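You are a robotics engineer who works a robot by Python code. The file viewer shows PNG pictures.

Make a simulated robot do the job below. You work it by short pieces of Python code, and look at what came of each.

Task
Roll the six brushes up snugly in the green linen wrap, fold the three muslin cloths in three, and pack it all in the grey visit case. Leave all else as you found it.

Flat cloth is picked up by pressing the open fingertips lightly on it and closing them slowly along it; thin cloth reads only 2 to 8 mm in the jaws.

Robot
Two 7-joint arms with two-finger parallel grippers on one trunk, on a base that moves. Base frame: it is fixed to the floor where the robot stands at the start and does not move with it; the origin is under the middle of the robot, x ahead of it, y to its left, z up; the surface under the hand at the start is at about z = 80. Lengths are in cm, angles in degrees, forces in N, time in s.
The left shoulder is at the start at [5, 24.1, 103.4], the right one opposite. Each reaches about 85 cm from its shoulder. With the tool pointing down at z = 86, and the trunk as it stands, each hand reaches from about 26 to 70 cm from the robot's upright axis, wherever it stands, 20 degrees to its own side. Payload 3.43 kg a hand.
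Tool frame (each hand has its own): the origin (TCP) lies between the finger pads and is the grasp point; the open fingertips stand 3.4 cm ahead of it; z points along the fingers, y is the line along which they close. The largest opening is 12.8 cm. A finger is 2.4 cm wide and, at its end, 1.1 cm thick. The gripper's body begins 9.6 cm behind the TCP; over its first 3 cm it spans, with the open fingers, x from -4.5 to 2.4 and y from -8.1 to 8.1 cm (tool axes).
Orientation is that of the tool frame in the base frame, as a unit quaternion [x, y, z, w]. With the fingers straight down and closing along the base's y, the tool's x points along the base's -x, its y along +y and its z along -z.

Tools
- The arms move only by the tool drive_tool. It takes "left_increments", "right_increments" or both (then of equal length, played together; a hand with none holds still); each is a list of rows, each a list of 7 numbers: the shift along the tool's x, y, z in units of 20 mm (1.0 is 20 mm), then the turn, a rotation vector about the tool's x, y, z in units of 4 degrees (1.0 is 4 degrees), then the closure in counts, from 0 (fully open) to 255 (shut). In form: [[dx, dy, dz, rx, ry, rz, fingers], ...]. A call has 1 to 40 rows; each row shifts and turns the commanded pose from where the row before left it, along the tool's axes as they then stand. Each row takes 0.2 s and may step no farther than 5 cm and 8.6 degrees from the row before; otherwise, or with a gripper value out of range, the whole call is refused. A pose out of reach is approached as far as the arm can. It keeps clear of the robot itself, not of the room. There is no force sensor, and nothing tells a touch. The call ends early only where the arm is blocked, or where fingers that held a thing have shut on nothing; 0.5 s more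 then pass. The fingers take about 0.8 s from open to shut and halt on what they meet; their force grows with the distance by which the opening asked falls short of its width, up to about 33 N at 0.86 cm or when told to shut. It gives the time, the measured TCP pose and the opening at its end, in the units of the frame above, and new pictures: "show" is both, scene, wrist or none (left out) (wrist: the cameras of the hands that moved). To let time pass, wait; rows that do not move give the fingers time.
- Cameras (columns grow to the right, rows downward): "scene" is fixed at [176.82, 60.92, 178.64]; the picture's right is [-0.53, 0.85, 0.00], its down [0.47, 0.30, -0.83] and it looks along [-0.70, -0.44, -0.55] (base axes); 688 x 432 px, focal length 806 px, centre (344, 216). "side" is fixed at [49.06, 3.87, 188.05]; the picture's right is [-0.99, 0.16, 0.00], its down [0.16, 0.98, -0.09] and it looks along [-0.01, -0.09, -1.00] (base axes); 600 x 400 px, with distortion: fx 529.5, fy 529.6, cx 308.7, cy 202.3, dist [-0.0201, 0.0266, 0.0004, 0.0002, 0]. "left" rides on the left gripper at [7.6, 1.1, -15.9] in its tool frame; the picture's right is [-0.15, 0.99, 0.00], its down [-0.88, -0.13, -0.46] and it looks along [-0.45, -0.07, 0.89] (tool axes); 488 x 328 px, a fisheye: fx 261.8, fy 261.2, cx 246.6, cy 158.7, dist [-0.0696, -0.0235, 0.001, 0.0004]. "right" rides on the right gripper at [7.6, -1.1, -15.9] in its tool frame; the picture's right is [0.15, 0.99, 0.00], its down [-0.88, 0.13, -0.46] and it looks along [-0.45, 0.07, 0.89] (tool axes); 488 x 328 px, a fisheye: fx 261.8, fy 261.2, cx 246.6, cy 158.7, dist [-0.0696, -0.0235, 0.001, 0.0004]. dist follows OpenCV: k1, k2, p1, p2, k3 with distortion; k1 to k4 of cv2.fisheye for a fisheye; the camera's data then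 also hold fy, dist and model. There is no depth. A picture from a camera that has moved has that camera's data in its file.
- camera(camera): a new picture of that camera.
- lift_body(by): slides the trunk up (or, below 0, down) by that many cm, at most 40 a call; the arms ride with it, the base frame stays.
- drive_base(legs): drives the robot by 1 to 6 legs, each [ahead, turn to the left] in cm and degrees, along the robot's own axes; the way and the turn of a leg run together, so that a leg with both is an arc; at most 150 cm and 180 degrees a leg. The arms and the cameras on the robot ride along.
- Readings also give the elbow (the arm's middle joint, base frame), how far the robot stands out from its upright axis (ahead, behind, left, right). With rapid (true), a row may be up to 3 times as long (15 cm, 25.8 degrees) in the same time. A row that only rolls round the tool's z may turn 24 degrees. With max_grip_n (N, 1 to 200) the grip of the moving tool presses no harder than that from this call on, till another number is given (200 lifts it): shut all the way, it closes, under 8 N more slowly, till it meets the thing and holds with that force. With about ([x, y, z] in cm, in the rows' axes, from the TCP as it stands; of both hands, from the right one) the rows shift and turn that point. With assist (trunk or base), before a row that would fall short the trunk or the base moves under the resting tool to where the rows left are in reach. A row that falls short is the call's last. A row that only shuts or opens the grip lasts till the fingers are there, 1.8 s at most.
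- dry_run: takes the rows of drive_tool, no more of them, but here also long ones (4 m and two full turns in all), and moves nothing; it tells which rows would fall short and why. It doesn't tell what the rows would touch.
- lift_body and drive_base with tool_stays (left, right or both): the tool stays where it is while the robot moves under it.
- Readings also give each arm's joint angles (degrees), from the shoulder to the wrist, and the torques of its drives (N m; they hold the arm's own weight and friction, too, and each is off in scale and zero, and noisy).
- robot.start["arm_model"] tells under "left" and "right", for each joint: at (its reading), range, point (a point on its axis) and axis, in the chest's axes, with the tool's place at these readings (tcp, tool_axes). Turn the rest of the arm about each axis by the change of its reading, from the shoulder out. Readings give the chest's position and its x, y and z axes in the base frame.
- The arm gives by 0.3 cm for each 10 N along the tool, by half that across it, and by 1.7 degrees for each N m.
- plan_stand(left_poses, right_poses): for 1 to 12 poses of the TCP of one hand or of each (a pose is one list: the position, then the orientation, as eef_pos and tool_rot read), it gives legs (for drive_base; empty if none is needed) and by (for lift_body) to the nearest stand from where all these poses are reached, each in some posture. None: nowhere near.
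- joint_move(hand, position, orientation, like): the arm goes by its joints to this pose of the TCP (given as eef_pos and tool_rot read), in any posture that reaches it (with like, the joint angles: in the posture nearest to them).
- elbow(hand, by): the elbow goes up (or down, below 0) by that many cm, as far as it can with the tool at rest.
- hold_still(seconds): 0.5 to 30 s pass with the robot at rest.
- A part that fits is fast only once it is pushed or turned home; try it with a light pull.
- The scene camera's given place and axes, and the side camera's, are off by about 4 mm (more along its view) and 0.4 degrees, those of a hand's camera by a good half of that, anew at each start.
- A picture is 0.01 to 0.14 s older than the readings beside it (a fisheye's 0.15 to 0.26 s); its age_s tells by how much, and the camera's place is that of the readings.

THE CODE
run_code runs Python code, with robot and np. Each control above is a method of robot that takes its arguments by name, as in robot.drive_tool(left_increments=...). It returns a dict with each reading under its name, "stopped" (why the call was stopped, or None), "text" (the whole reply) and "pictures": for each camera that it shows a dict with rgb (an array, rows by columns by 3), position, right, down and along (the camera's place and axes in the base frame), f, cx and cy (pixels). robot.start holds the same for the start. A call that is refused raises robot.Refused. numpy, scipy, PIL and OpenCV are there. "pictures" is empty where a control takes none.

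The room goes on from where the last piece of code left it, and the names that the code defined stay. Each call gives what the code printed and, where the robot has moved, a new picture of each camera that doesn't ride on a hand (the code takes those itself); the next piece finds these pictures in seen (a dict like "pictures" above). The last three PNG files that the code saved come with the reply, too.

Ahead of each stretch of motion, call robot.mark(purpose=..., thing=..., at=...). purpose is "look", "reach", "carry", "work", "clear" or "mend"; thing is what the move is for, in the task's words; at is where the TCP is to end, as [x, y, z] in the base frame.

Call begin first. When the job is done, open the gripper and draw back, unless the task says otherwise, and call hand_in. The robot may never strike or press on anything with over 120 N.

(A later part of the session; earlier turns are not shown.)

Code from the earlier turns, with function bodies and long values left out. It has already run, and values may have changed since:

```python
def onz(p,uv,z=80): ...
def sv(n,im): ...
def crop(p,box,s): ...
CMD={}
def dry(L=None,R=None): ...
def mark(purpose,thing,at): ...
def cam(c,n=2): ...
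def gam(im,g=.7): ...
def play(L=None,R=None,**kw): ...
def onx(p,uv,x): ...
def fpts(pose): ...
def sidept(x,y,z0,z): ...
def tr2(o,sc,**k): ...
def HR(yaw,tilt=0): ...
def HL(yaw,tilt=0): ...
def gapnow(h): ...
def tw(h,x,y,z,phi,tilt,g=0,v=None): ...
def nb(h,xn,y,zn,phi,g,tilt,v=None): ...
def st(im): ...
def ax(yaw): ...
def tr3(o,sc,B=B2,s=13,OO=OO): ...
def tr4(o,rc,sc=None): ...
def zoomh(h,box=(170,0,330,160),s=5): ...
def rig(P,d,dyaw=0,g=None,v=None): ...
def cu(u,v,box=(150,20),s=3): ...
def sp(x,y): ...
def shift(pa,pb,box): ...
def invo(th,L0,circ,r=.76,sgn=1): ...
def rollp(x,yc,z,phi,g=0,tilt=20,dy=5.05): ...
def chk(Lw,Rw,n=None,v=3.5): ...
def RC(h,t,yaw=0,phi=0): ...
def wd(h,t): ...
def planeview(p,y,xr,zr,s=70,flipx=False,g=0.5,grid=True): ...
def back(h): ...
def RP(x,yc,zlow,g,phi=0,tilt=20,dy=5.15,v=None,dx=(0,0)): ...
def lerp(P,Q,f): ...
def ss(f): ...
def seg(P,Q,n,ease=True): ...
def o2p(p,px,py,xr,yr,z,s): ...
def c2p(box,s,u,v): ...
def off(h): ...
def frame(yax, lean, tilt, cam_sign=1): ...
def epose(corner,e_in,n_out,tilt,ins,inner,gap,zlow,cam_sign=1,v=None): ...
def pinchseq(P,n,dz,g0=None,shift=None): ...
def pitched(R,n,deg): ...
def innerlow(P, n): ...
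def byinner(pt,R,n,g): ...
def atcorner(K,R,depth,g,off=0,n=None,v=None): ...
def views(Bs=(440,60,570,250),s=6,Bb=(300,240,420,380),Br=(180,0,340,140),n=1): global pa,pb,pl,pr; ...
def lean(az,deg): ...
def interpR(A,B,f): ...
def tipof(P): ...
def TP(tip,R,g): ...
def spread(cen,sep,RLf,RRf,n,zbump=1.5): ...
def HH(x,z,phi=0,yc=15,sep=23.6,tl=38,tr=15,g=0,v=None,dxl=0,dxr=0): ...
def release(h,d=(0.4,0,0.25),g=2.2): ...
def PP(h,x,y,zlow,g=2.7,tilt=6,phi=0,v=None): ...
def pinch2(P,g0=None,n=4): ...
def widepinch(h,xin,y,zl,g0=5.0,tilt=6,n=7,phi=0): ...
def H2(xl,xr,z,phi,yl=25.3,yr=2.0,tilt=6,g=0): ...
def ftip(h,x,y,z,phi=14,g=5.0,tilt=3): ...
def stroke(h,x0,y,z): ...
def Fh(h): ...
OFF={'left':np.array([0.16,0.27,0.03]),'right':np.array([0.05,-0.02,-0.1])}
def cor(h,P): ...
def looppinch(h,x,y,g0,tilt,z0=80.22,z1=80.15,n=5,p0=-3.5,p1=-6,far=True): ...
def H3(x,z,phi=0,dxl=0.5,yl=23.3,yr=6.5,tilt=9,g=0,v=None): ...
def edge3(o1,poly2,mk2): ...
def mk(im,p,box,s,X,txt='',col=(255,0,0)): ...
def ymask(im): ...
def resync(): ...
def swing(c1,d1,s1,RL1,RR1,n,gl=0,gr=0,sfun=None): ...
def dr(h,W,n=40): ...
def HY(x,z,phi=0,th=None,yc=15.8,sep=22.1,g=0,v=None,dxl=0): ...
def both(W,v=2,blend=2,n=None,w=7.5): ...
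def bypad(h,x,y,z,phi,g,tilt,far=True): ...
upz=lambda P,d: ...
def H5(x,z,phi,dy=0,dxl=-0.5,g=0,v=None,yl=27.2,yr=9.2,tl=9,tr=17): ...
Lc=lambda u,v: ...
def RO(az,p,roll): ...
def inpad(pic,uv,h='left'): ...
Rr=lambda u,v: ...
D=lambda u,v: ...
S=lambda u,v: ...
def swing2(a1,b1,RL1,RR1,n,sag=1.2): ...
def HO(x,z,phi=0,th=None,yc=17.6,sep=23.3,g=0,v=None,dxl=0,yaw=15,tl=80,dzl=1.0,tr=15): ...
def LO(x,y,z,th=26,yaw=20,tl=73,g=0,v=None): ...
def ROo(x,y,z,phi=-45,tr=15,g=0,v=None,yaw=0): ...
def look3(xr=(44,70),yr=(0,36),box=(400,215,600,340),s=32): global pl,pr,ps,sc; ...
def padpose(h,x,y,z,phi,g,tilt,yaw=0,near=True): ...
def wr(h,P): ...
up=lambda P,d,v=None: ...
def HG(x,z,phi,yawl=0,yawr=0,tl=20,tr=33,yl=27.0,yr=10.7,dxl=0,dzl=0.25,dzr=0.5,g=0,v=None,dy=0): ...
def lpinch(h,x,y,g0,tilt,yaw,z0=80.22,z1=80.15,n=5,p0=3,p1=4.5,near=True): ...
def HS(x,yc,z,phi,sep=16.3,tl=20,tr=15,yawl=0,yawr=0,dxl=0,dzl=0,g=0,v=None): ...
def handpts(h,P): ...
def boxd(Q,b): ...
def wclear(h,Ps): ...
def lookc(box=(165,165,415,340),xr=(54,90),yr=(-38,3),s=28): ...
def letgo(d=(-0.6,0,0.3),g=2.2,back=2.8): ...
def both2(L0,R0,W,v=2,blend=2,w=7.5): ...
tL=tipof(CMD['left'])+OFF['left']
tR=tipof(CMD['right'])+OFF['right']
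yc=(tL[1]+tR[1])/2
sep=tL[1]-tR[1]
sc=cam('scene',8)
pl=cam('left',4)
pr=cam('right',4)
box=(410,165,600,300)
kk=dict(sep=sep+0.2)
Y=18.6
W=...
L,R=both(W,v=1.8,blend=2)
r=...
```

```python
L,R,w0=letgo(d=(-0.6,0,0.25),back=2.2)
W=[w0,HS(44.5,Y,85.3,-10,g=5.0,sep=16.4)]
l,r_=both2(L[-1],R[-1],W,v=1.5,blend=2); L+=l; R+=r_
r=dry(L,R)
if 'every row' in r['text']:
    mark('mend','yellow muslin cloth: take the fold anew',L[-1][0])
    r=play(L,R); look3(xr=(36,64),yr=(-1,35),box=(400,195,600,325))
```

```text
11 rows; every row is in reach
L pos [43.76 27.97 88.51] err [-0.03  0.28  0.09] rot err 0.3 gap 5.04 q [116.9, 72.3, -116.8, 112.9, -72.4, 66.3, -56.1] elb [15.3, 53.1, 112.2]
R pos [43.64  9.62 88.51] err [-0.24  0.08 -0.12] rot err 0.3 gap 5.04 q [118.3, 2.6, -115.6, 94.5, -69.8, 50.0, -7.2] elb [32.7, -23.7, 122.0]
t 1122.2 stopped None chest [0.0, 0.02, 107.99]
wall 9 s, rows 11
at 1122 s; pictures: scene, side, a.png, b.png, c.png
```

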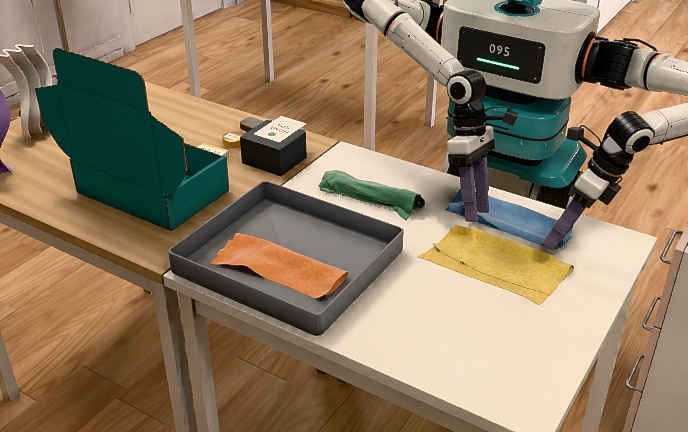

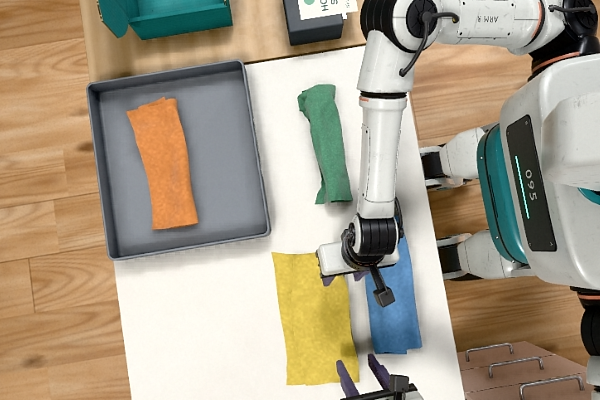

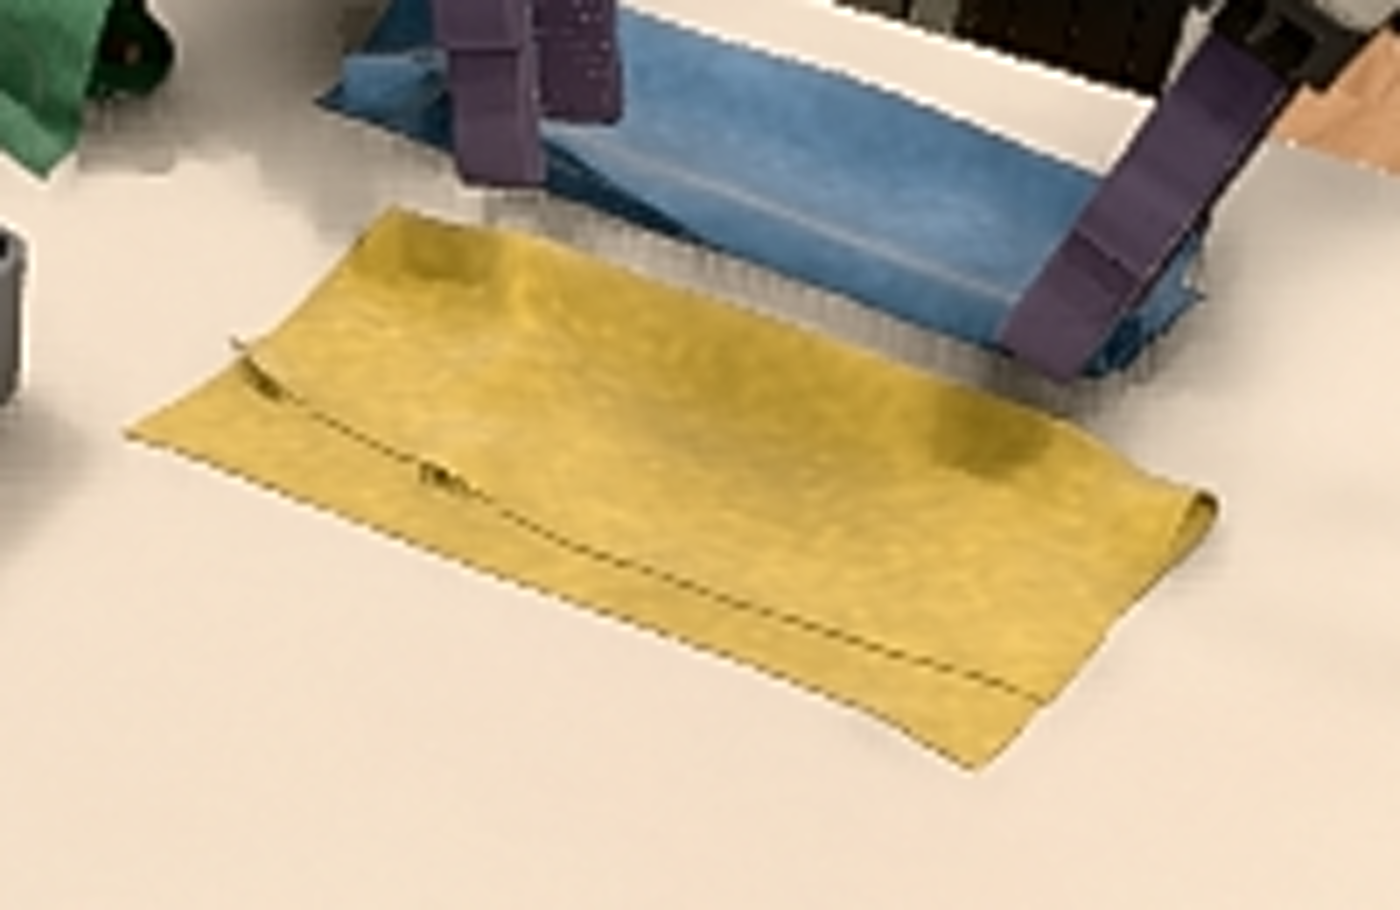

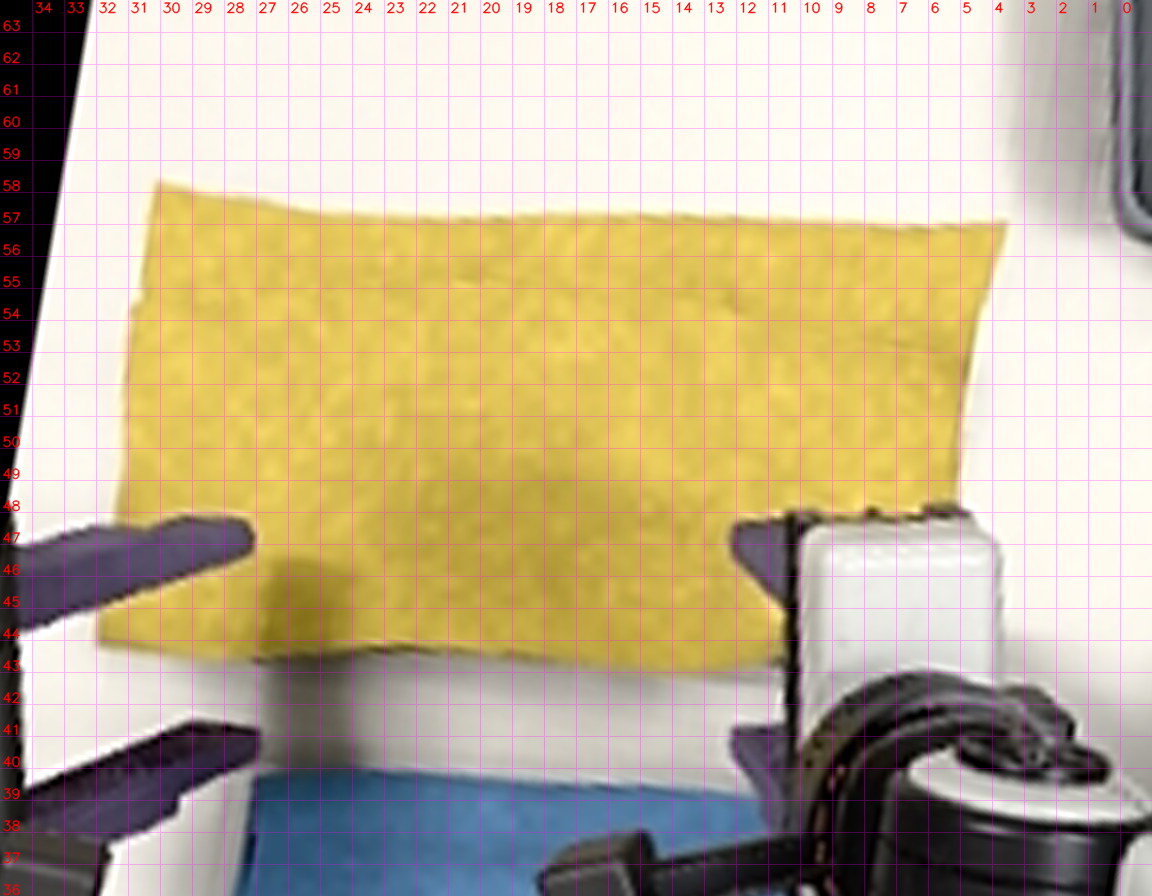

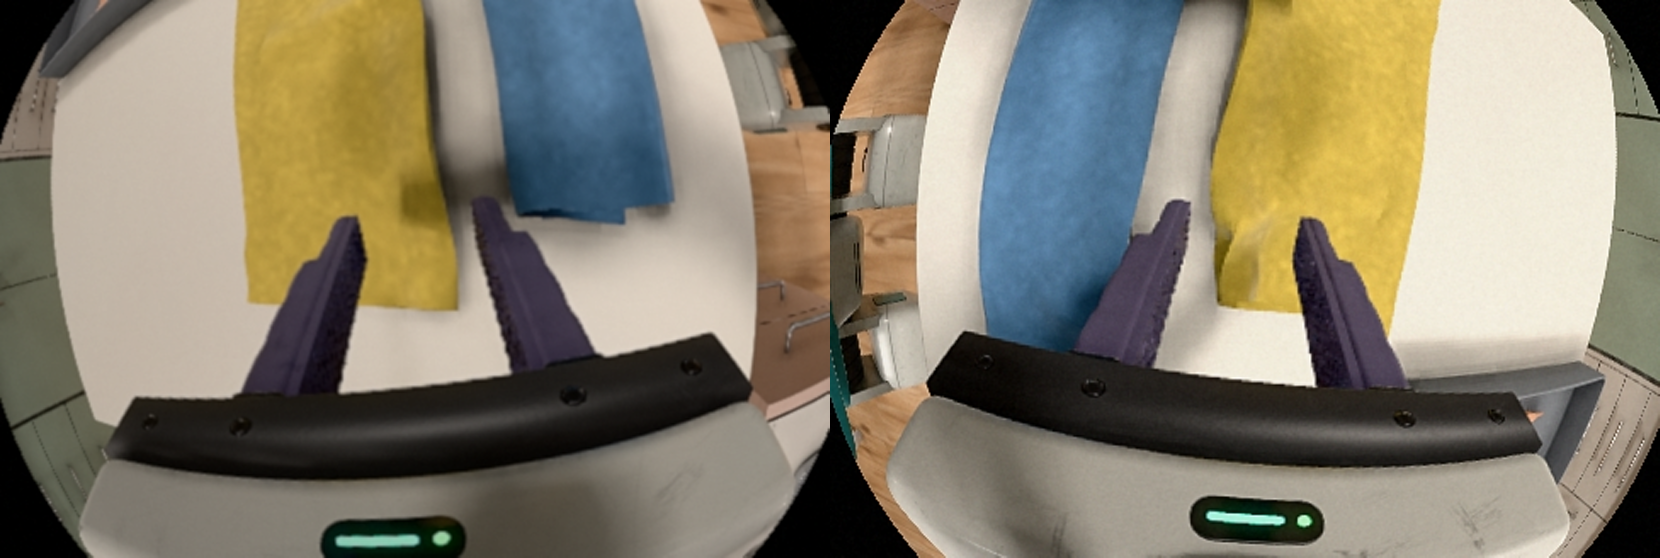

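```python
PLn=lpinch('left',49.2,27.8,6.8,20,0,z0=80.25,z1=80.2,n=9,p0=-1.8,p1=-4,near=False); PRn=lpinch('right',48.1,9.5,5.9,15,0,z0=80.25,z1=80.2,n=9,p0=-2.0,p1=-4,near=False)
for h,P in(('left',PLn),('right',PRn)):
    print(h,wr(h,P[0]),np.round(fpts(P[0])+OFF[h],2)[np.argsort(fpts(P[0])[:,2])][:4].tolist())
W=[(up(PLn[0],3.0),up(PRn[0],3.0)),(up(PLn[0],0.7,1.0),up(PRn[0],0.7,1.0))]
L,R=both(W,v=1.2,blend=1.5)
L+=[up(PLn[0],0.2),PLn[0]]+PLn+[PLn[-1]]; R+=[up(PRn[0],0.2),PRn[0]]+PRn+[PRn[-1]]
r=dry(L,R)
if 'every row' in r['text']:
    mark('mend','yellow muslin cloth: take the fold anew',PLn[-1][0])
    r=play(L,R); look3(xr=(36,64),yr=(-1,35),box=(400,195,600,325))
```

```text
left 41.5 [[41.3, 27.8, 80.0], [42.4, 27.8, 80.04], [49.2, 27.8, 80.25], [50.3, 27.8, 80.28]]
right 48.1 [[41.1, 9.5, 80.01], [42.2, 9.5, 80.04], [48.1, 9.5, 80.25], [49.2, 9.5, 80.29]]
22 rows; every row is in reach
L pos [48.49 27.77 83.86] err [-0.07  0.2   0.11] rot err 0.5 gap 0.29 q [108.2, 60.0, -117.8, 95.9, -65.5, 64.4, -63.7] elb [21.51, 50.1, 112.3]
R pos [47.31  9.91 83.85] err [-0.26  0.11 -0.02] rot err 0.3 gap 0.23 q [108.2, 0.0, -116.6, 80.0, -64.5, 53.0, -20.1] elb [34.7, -22.3, 116.7]
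t 1126.6 stopped None chest [-0.03, 0.0, 107.89]
wall 15 s, rows 22
at 1127 s; pictures: scene, side, a.png, b.png, c.png
```

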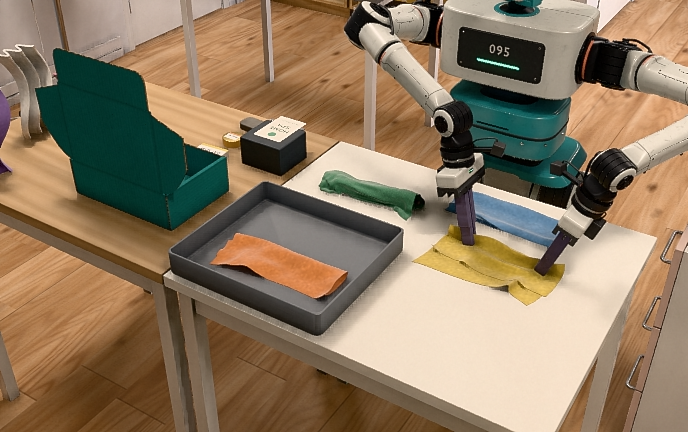

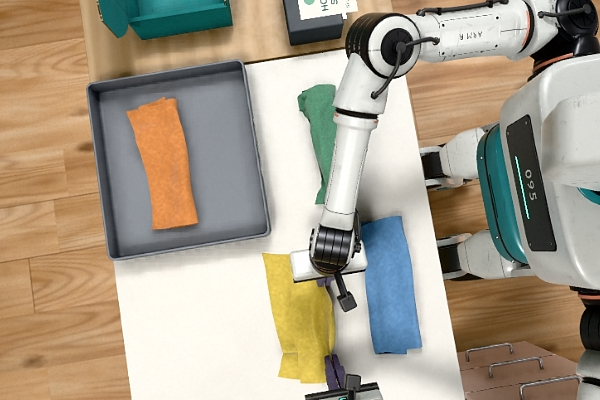

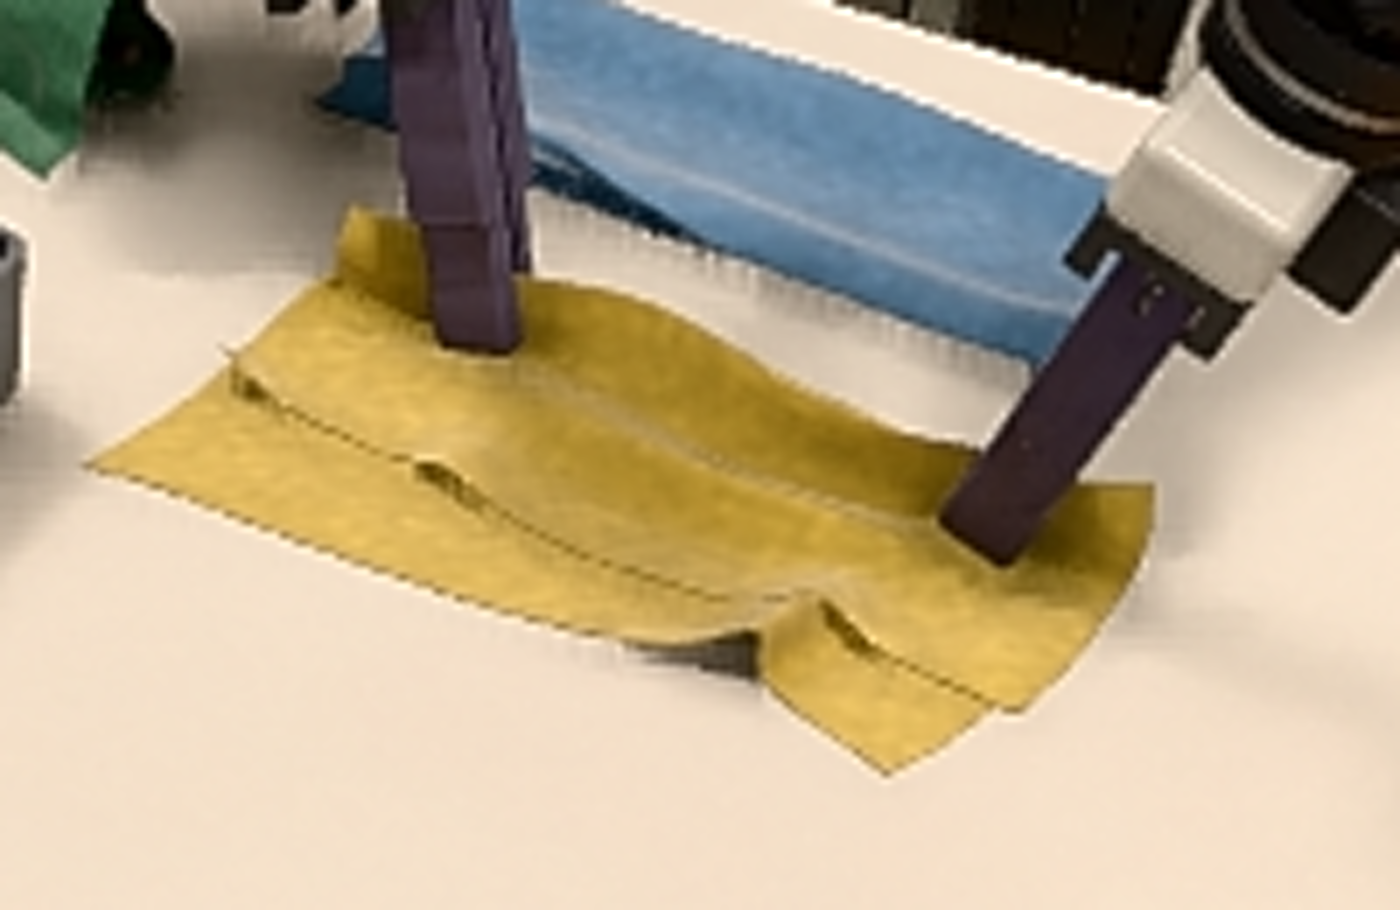

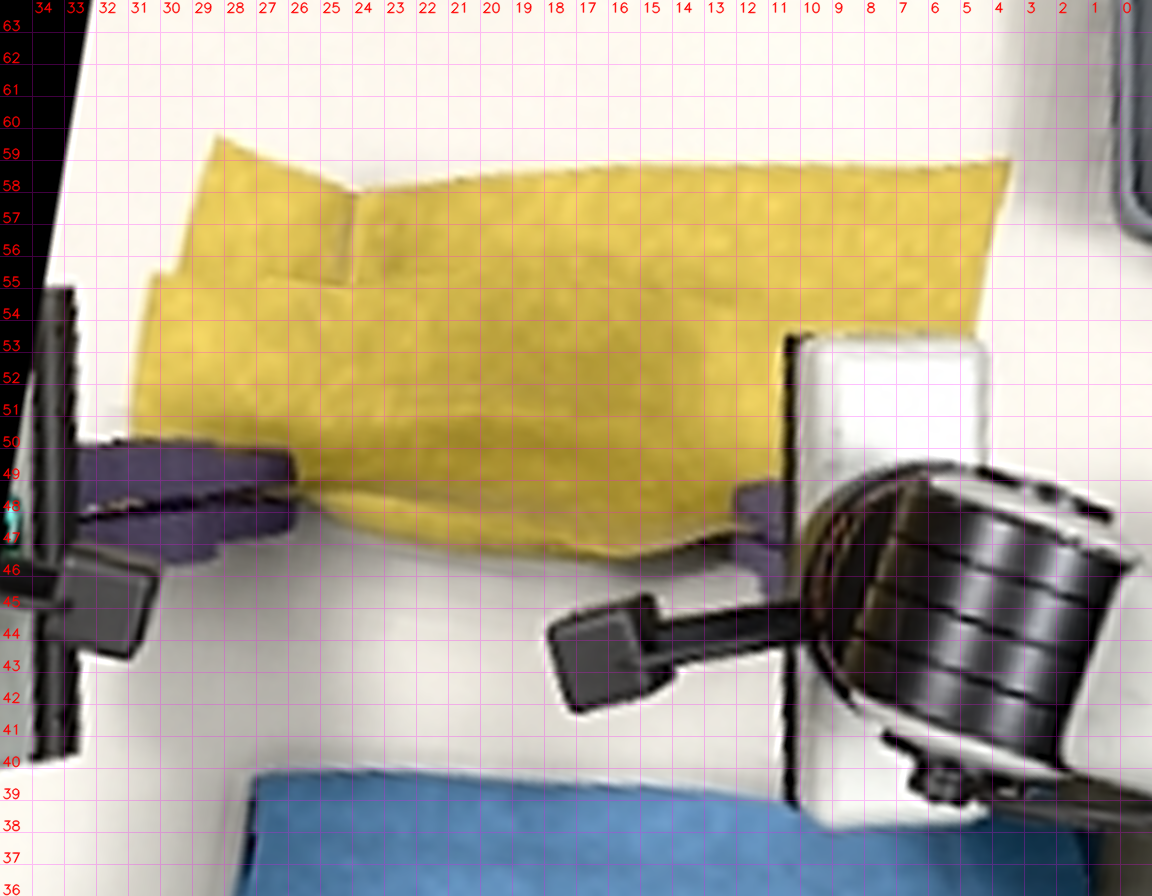

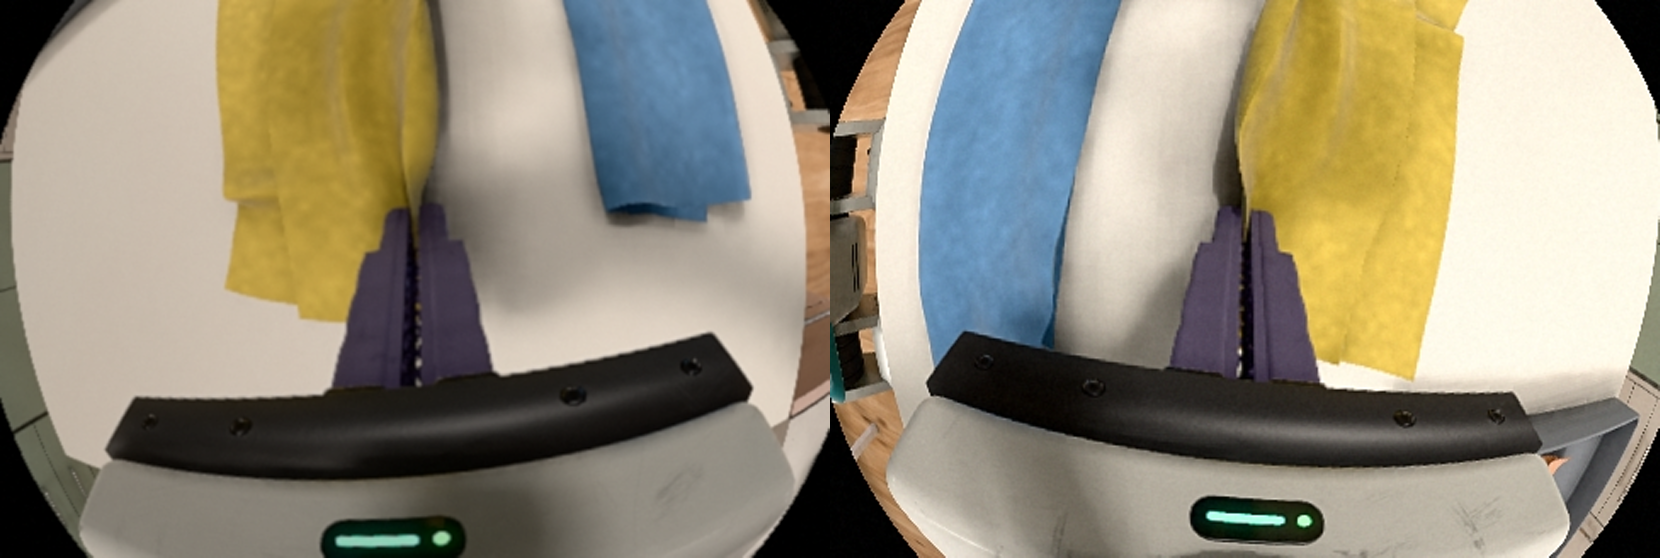

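```python
tL=tipof(CMD['left'])+OFF['left']; tR=tipof(CMD['right'])+OFF['right']; print(tL,tR)
yc=(tL[1]+tR[1])/2; sep=tL[1]-tR[1]; kk=dict(sep=sep+0.2)
W=[HS(47.9,yc,83.5,-2,dxl=0.8,v=1.0,**kk),HS(47.3,yc,87.0,1,dxl=0.3,**kk),HS(46.5,yc,90.0,4,**kk)]
L,R=both(W,v=1.5,blend=2)
r=dry(L,R)
if 'every row' in r['text']:
    mark('mend','yellow muslin cloth: refold',L[-1][0])
    r=play(L,R); look3(xr=(36,64),yr=(-1,35),box=(400,175,600,315))
```

```text
[48.95 26.67 80.59] [47.85 10.66 80.49]
10 rows; every row is in reach
L pos [46.53 27.89 93.27] err [-0.03  0.22  0.11] rot err 0.2 gap 0.29 q [117.1, 58.4, -114.0, 92.0, -56.9, 82.3, -60.3] elb [21.2, 49.6, 115.4]
R pos [46.45  9.76 93.26] err [-0.23  0.06 -0.12] rot err 0.2 gap 0.23 q [112.3, 1.1, -107.3, 71.9, -53.4, 70.1, -26.3] elb [33.9, -22.8, 119.2]
t 1129.1 stopped None chest [0.0, -0.0, 108.03]
wall 12 s, rows 10
at 1130 s; pictures: scene, side, a.png, b.png, c.png
```

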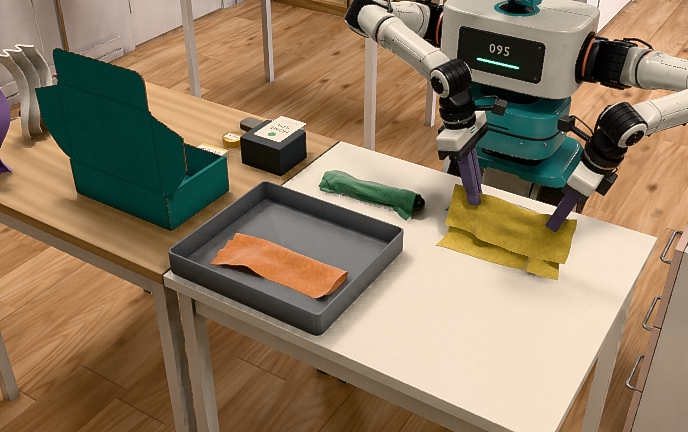

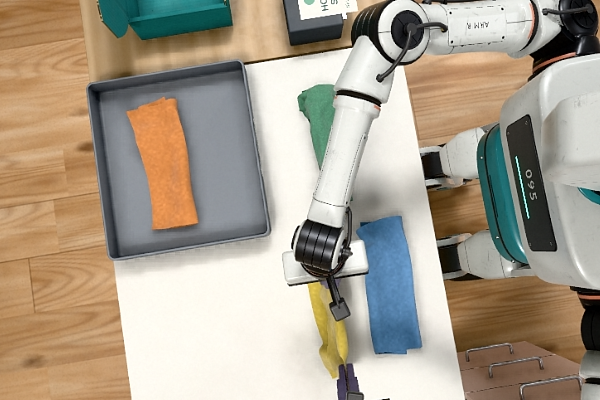

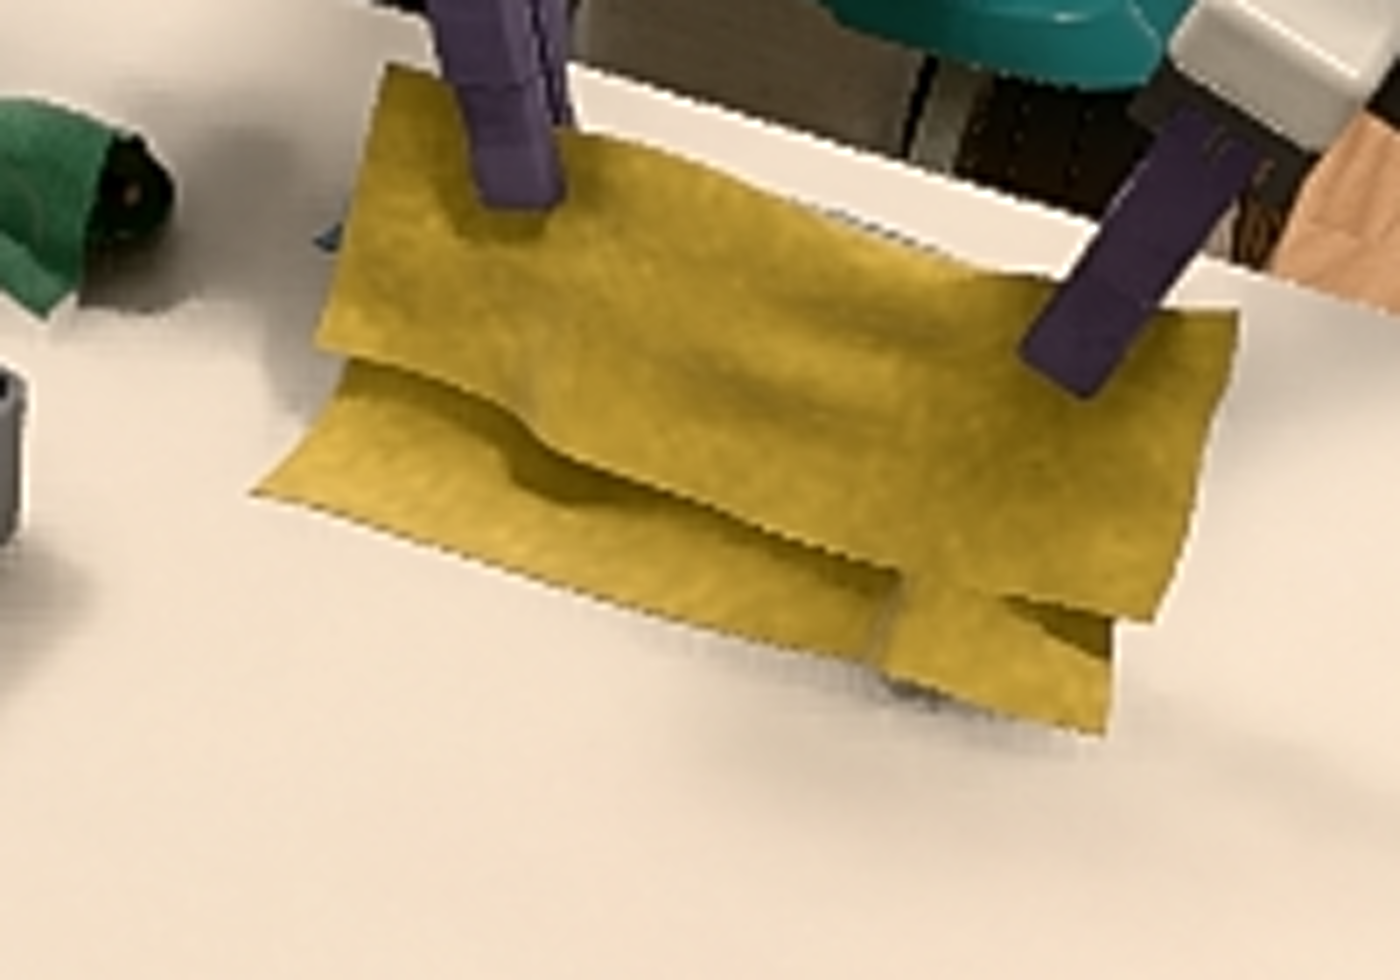

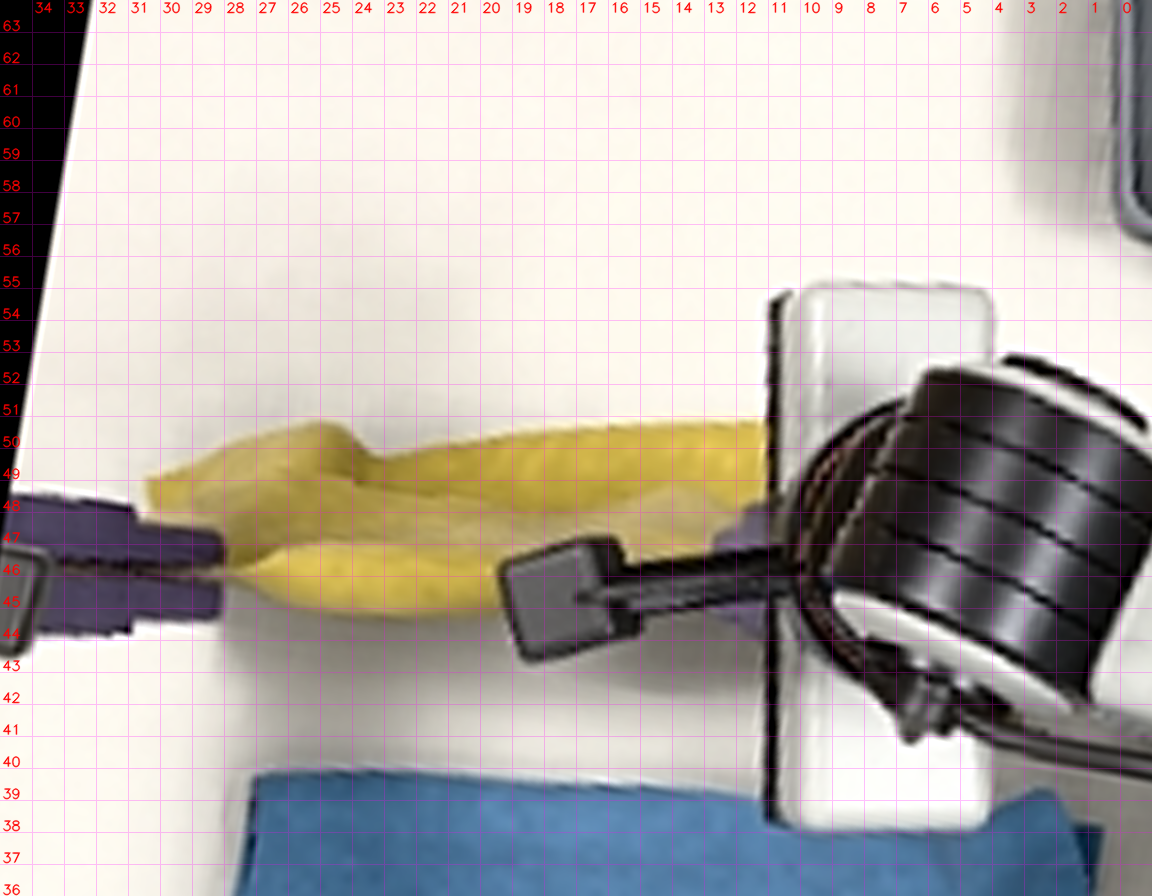

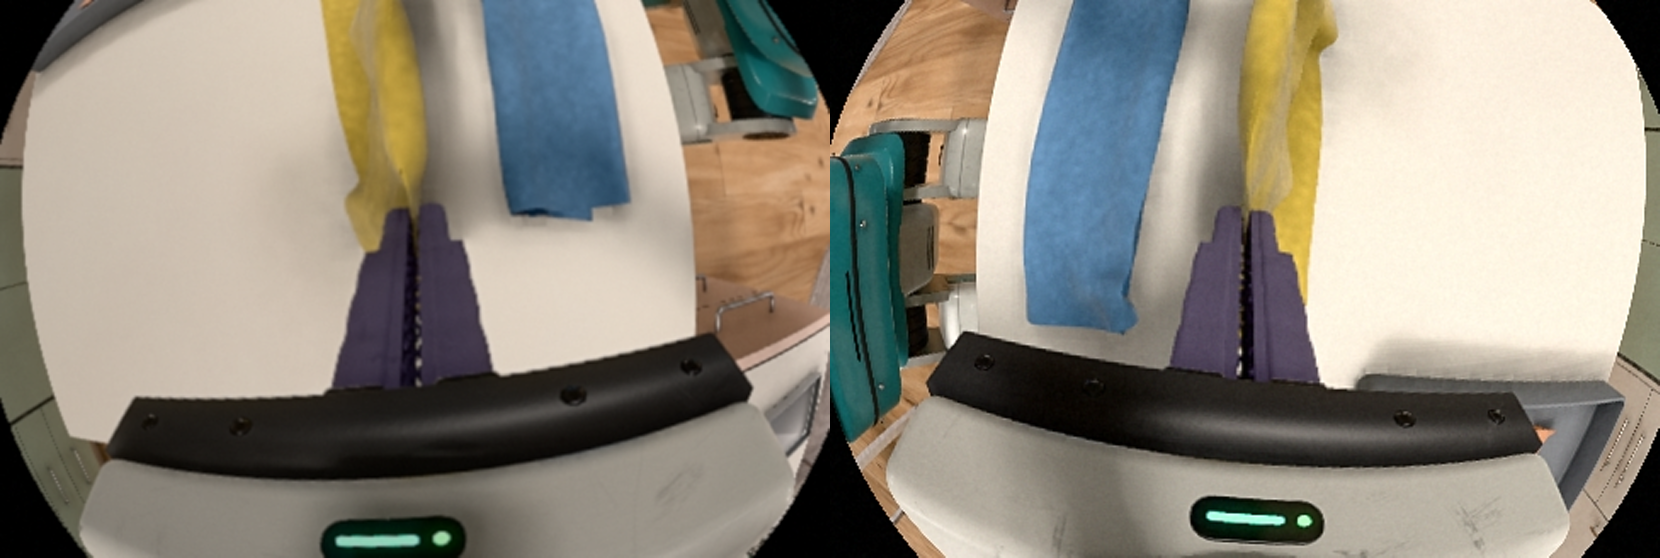

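```python
box=(400,175,600,315)
for nm,(u,v),x in [('flapR',(317,348),47.3),('flap13',(550,445),48.5),('flap18',(740,520),48),('flap24',(910,570),49),('flapL',(1155,622),47),('topR',(388,64),46.8),('topL',(1238,312),46.8),('top14',(660,145),46.6),('top22',(950,268),46.6)]:
    q=c2p(box,7,u,v); print(nm,np.round(onx(sc,q,x),2))
for nm,(u,v) in [('footR',(251,492)),('foot12',(550,585)),('foot20',(780,648)),('footL',(1104,736))]:
    q=c2p(box,7,u,v); print(nm,np.round(onz(sc,q,80.2),2))
```

```text
flapR [47.3   4.85 82.98]
flap13 [48.5  12.98 83.2 ]
flap18 [48.   18.81 82.44]
flap24 [49.   24.25 83.42]
flapL [47.   30.8  82.94]
topR [46.8   6.08 93.13]
topL [46.8  31.35 93.53]
top14 [46.6  14.5  93.08]
top22 [46.6  23.31 92.  ]
footR [51.45  4.92 80.2 ]
foot12 [50.95 14.39 80.2 ]
foot20 [50.21 21.23 80.2 ]
footL [49.17 30.51 80.2 ]
at 1130 s; pictures: none, as the robot has not moved
```

```python
W=[HS(44.9,yc,89.3,8,tr=17,yawr=-3,**kk),HS(44.2,yc,87.6,12,tr=17,yawr=-4,**kk)]
L,R=both(W,v=1.0,blend=1.5)
r=dry(L,R)
if 'every row' in r['text']:
    mark('mend','yellow muslin cloth: refold',L[-1][0])
    r=play(L,R); look3(xr=(36,64),yr=(-1,35),box=(400,175,600,315))
```

```text
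5 rows; every row is in reach
L pos [44.65 27.88 90.79] err [-0.05  0.21  0.09] rot err 0.3 gap 0.29 q [114.8, 56.3, -117.1, 89.6, -53.1, 85.1, -60.9] elb [22.4, 48.9, 115.0]
R pos [44.54  9.59 90.77] err [-0.22  0.05 -0.11] rot err 0.1 gap 0.23 q [107.9, 3.0, -107.0, 73.0, -50.0, 69.5, -23.5] elb [34.69, -23.8, 117.0]
t 1131.0 stopped None chest [0.0, -0.01, 108.0]
wall 6 s, rows 5
at 1131 s; pictures: scene, side, a.png, b.png, c.png
```

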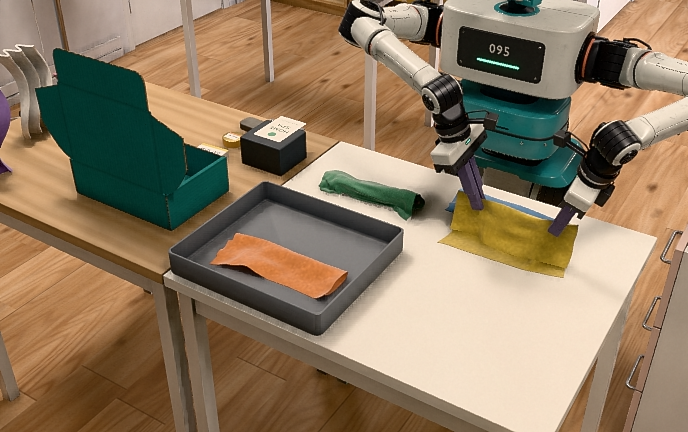

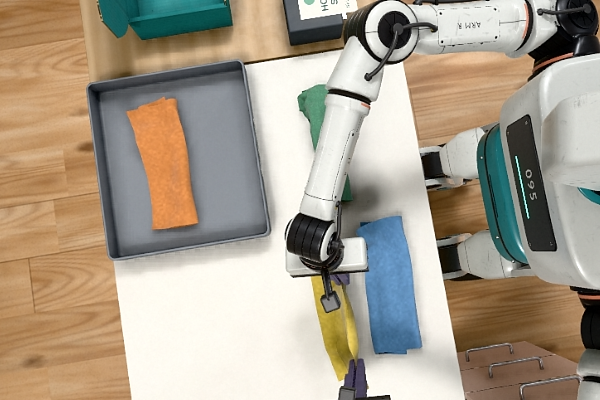

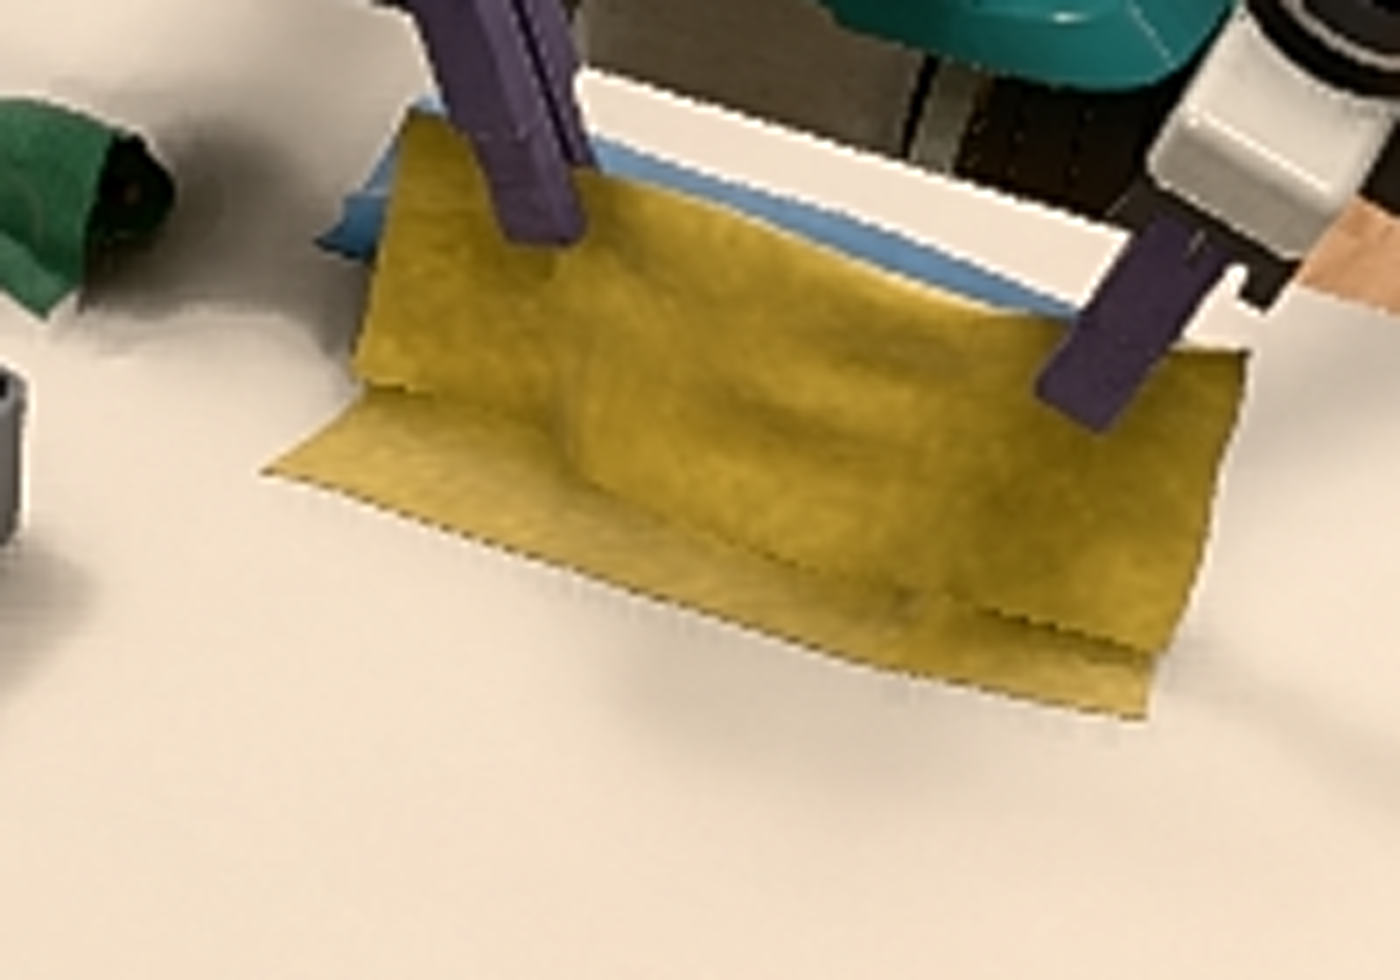

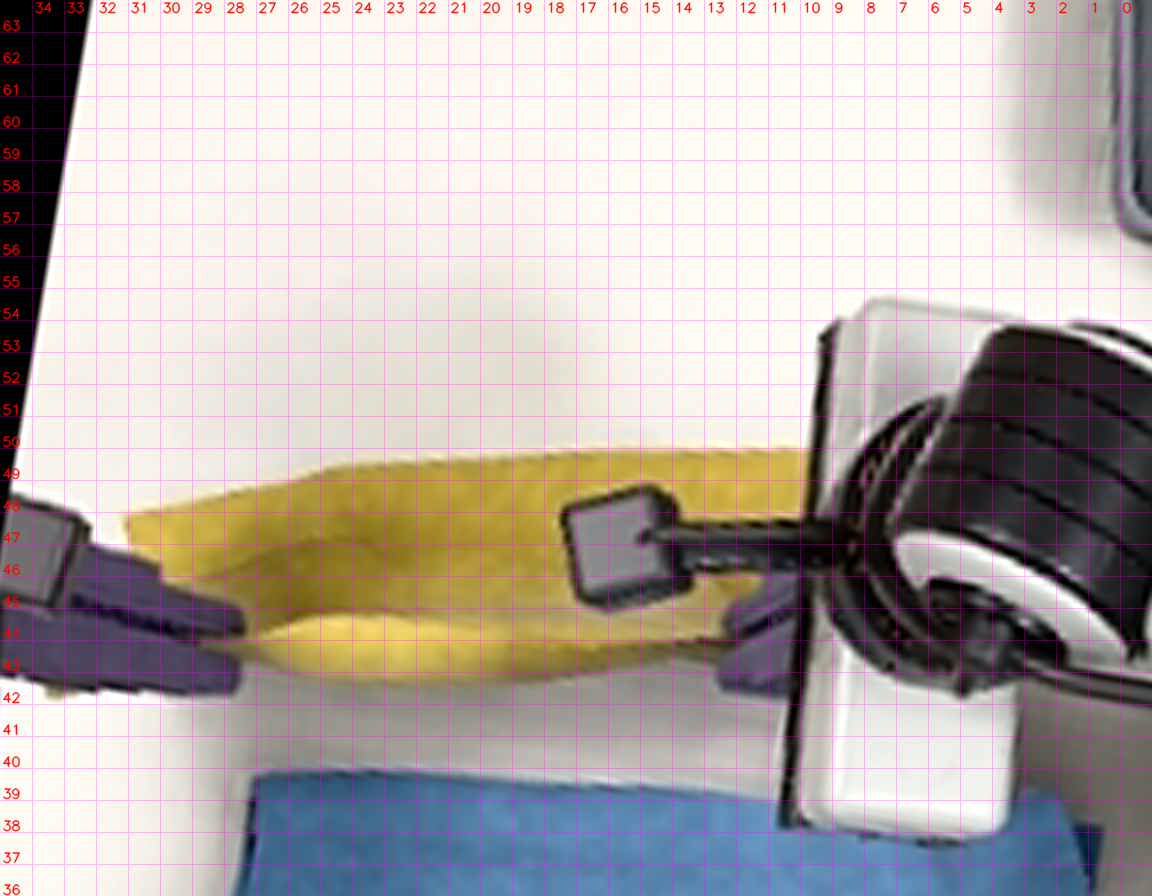

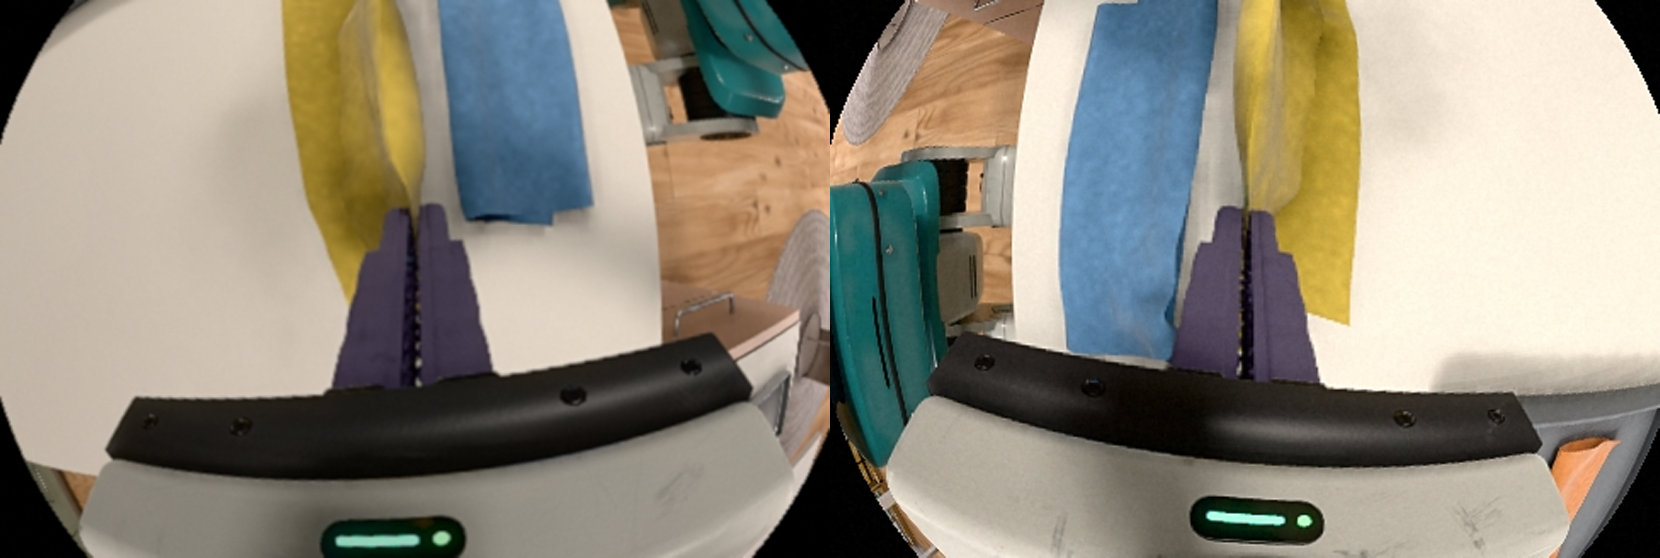

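```python
W=[HS(47.5,yc,92.5,2,**kk),HS(53,yc,94.6,-8,**kk),HS(57.0,yc,94.3,-14,**kk),HS(57.0,yc,92.6,-15,v=1.4,**kk),HS(55.6,yc,90.8,-17,v=1.5,**kk),HS(53.3,yc,88.5,-20,v=1.5,**kk),HS(50.6,yc,86.2,-24,**kk),HS(48.4,yc,83.9,-28,**kk),HS(47.2,yc,82.2,-30,v=1.2,**kk)]
L,R=both(W,v=2.0,blend=2)
print(wclear('right',R))
r=dry(L,R)
if 'every row' in r['text']:
    mark('mend','yellow muslin cloth: lay it out to refold',L[-1][0])
    r=play(L,R); look3(xr=(36,64),yr=(-1,35),box=(400,195,600,325))
```

```text
(np.float64(9.86), 13, np.float64(81.29))
20 rows; every row is in reach
L pos [45.36 27.9  85.02] err [-0.08  0.23  0.08] rot err 0.4 gap 0.29 q [111.2, 81.4, -120.3, 124.5, -97.6, 45.6, -50.6] elb [11.3, 54.5, 109.3]
R pos [45.32  9.78 85.11] err [-0.19  0.08 -0.03] rot err 0.3 gap 0.23 q [123.1, -5.3, -125.9, 105.1, -105.4, 40.4, 27.4] elb [31.4, -19.6, 123.8]
t 1135.5 stopped None chest [0.0, -0.0, 107.98]
wall 20 s, rows 20
at 1136 s; pictures: scene, side, a.png, b.png, c.png
```

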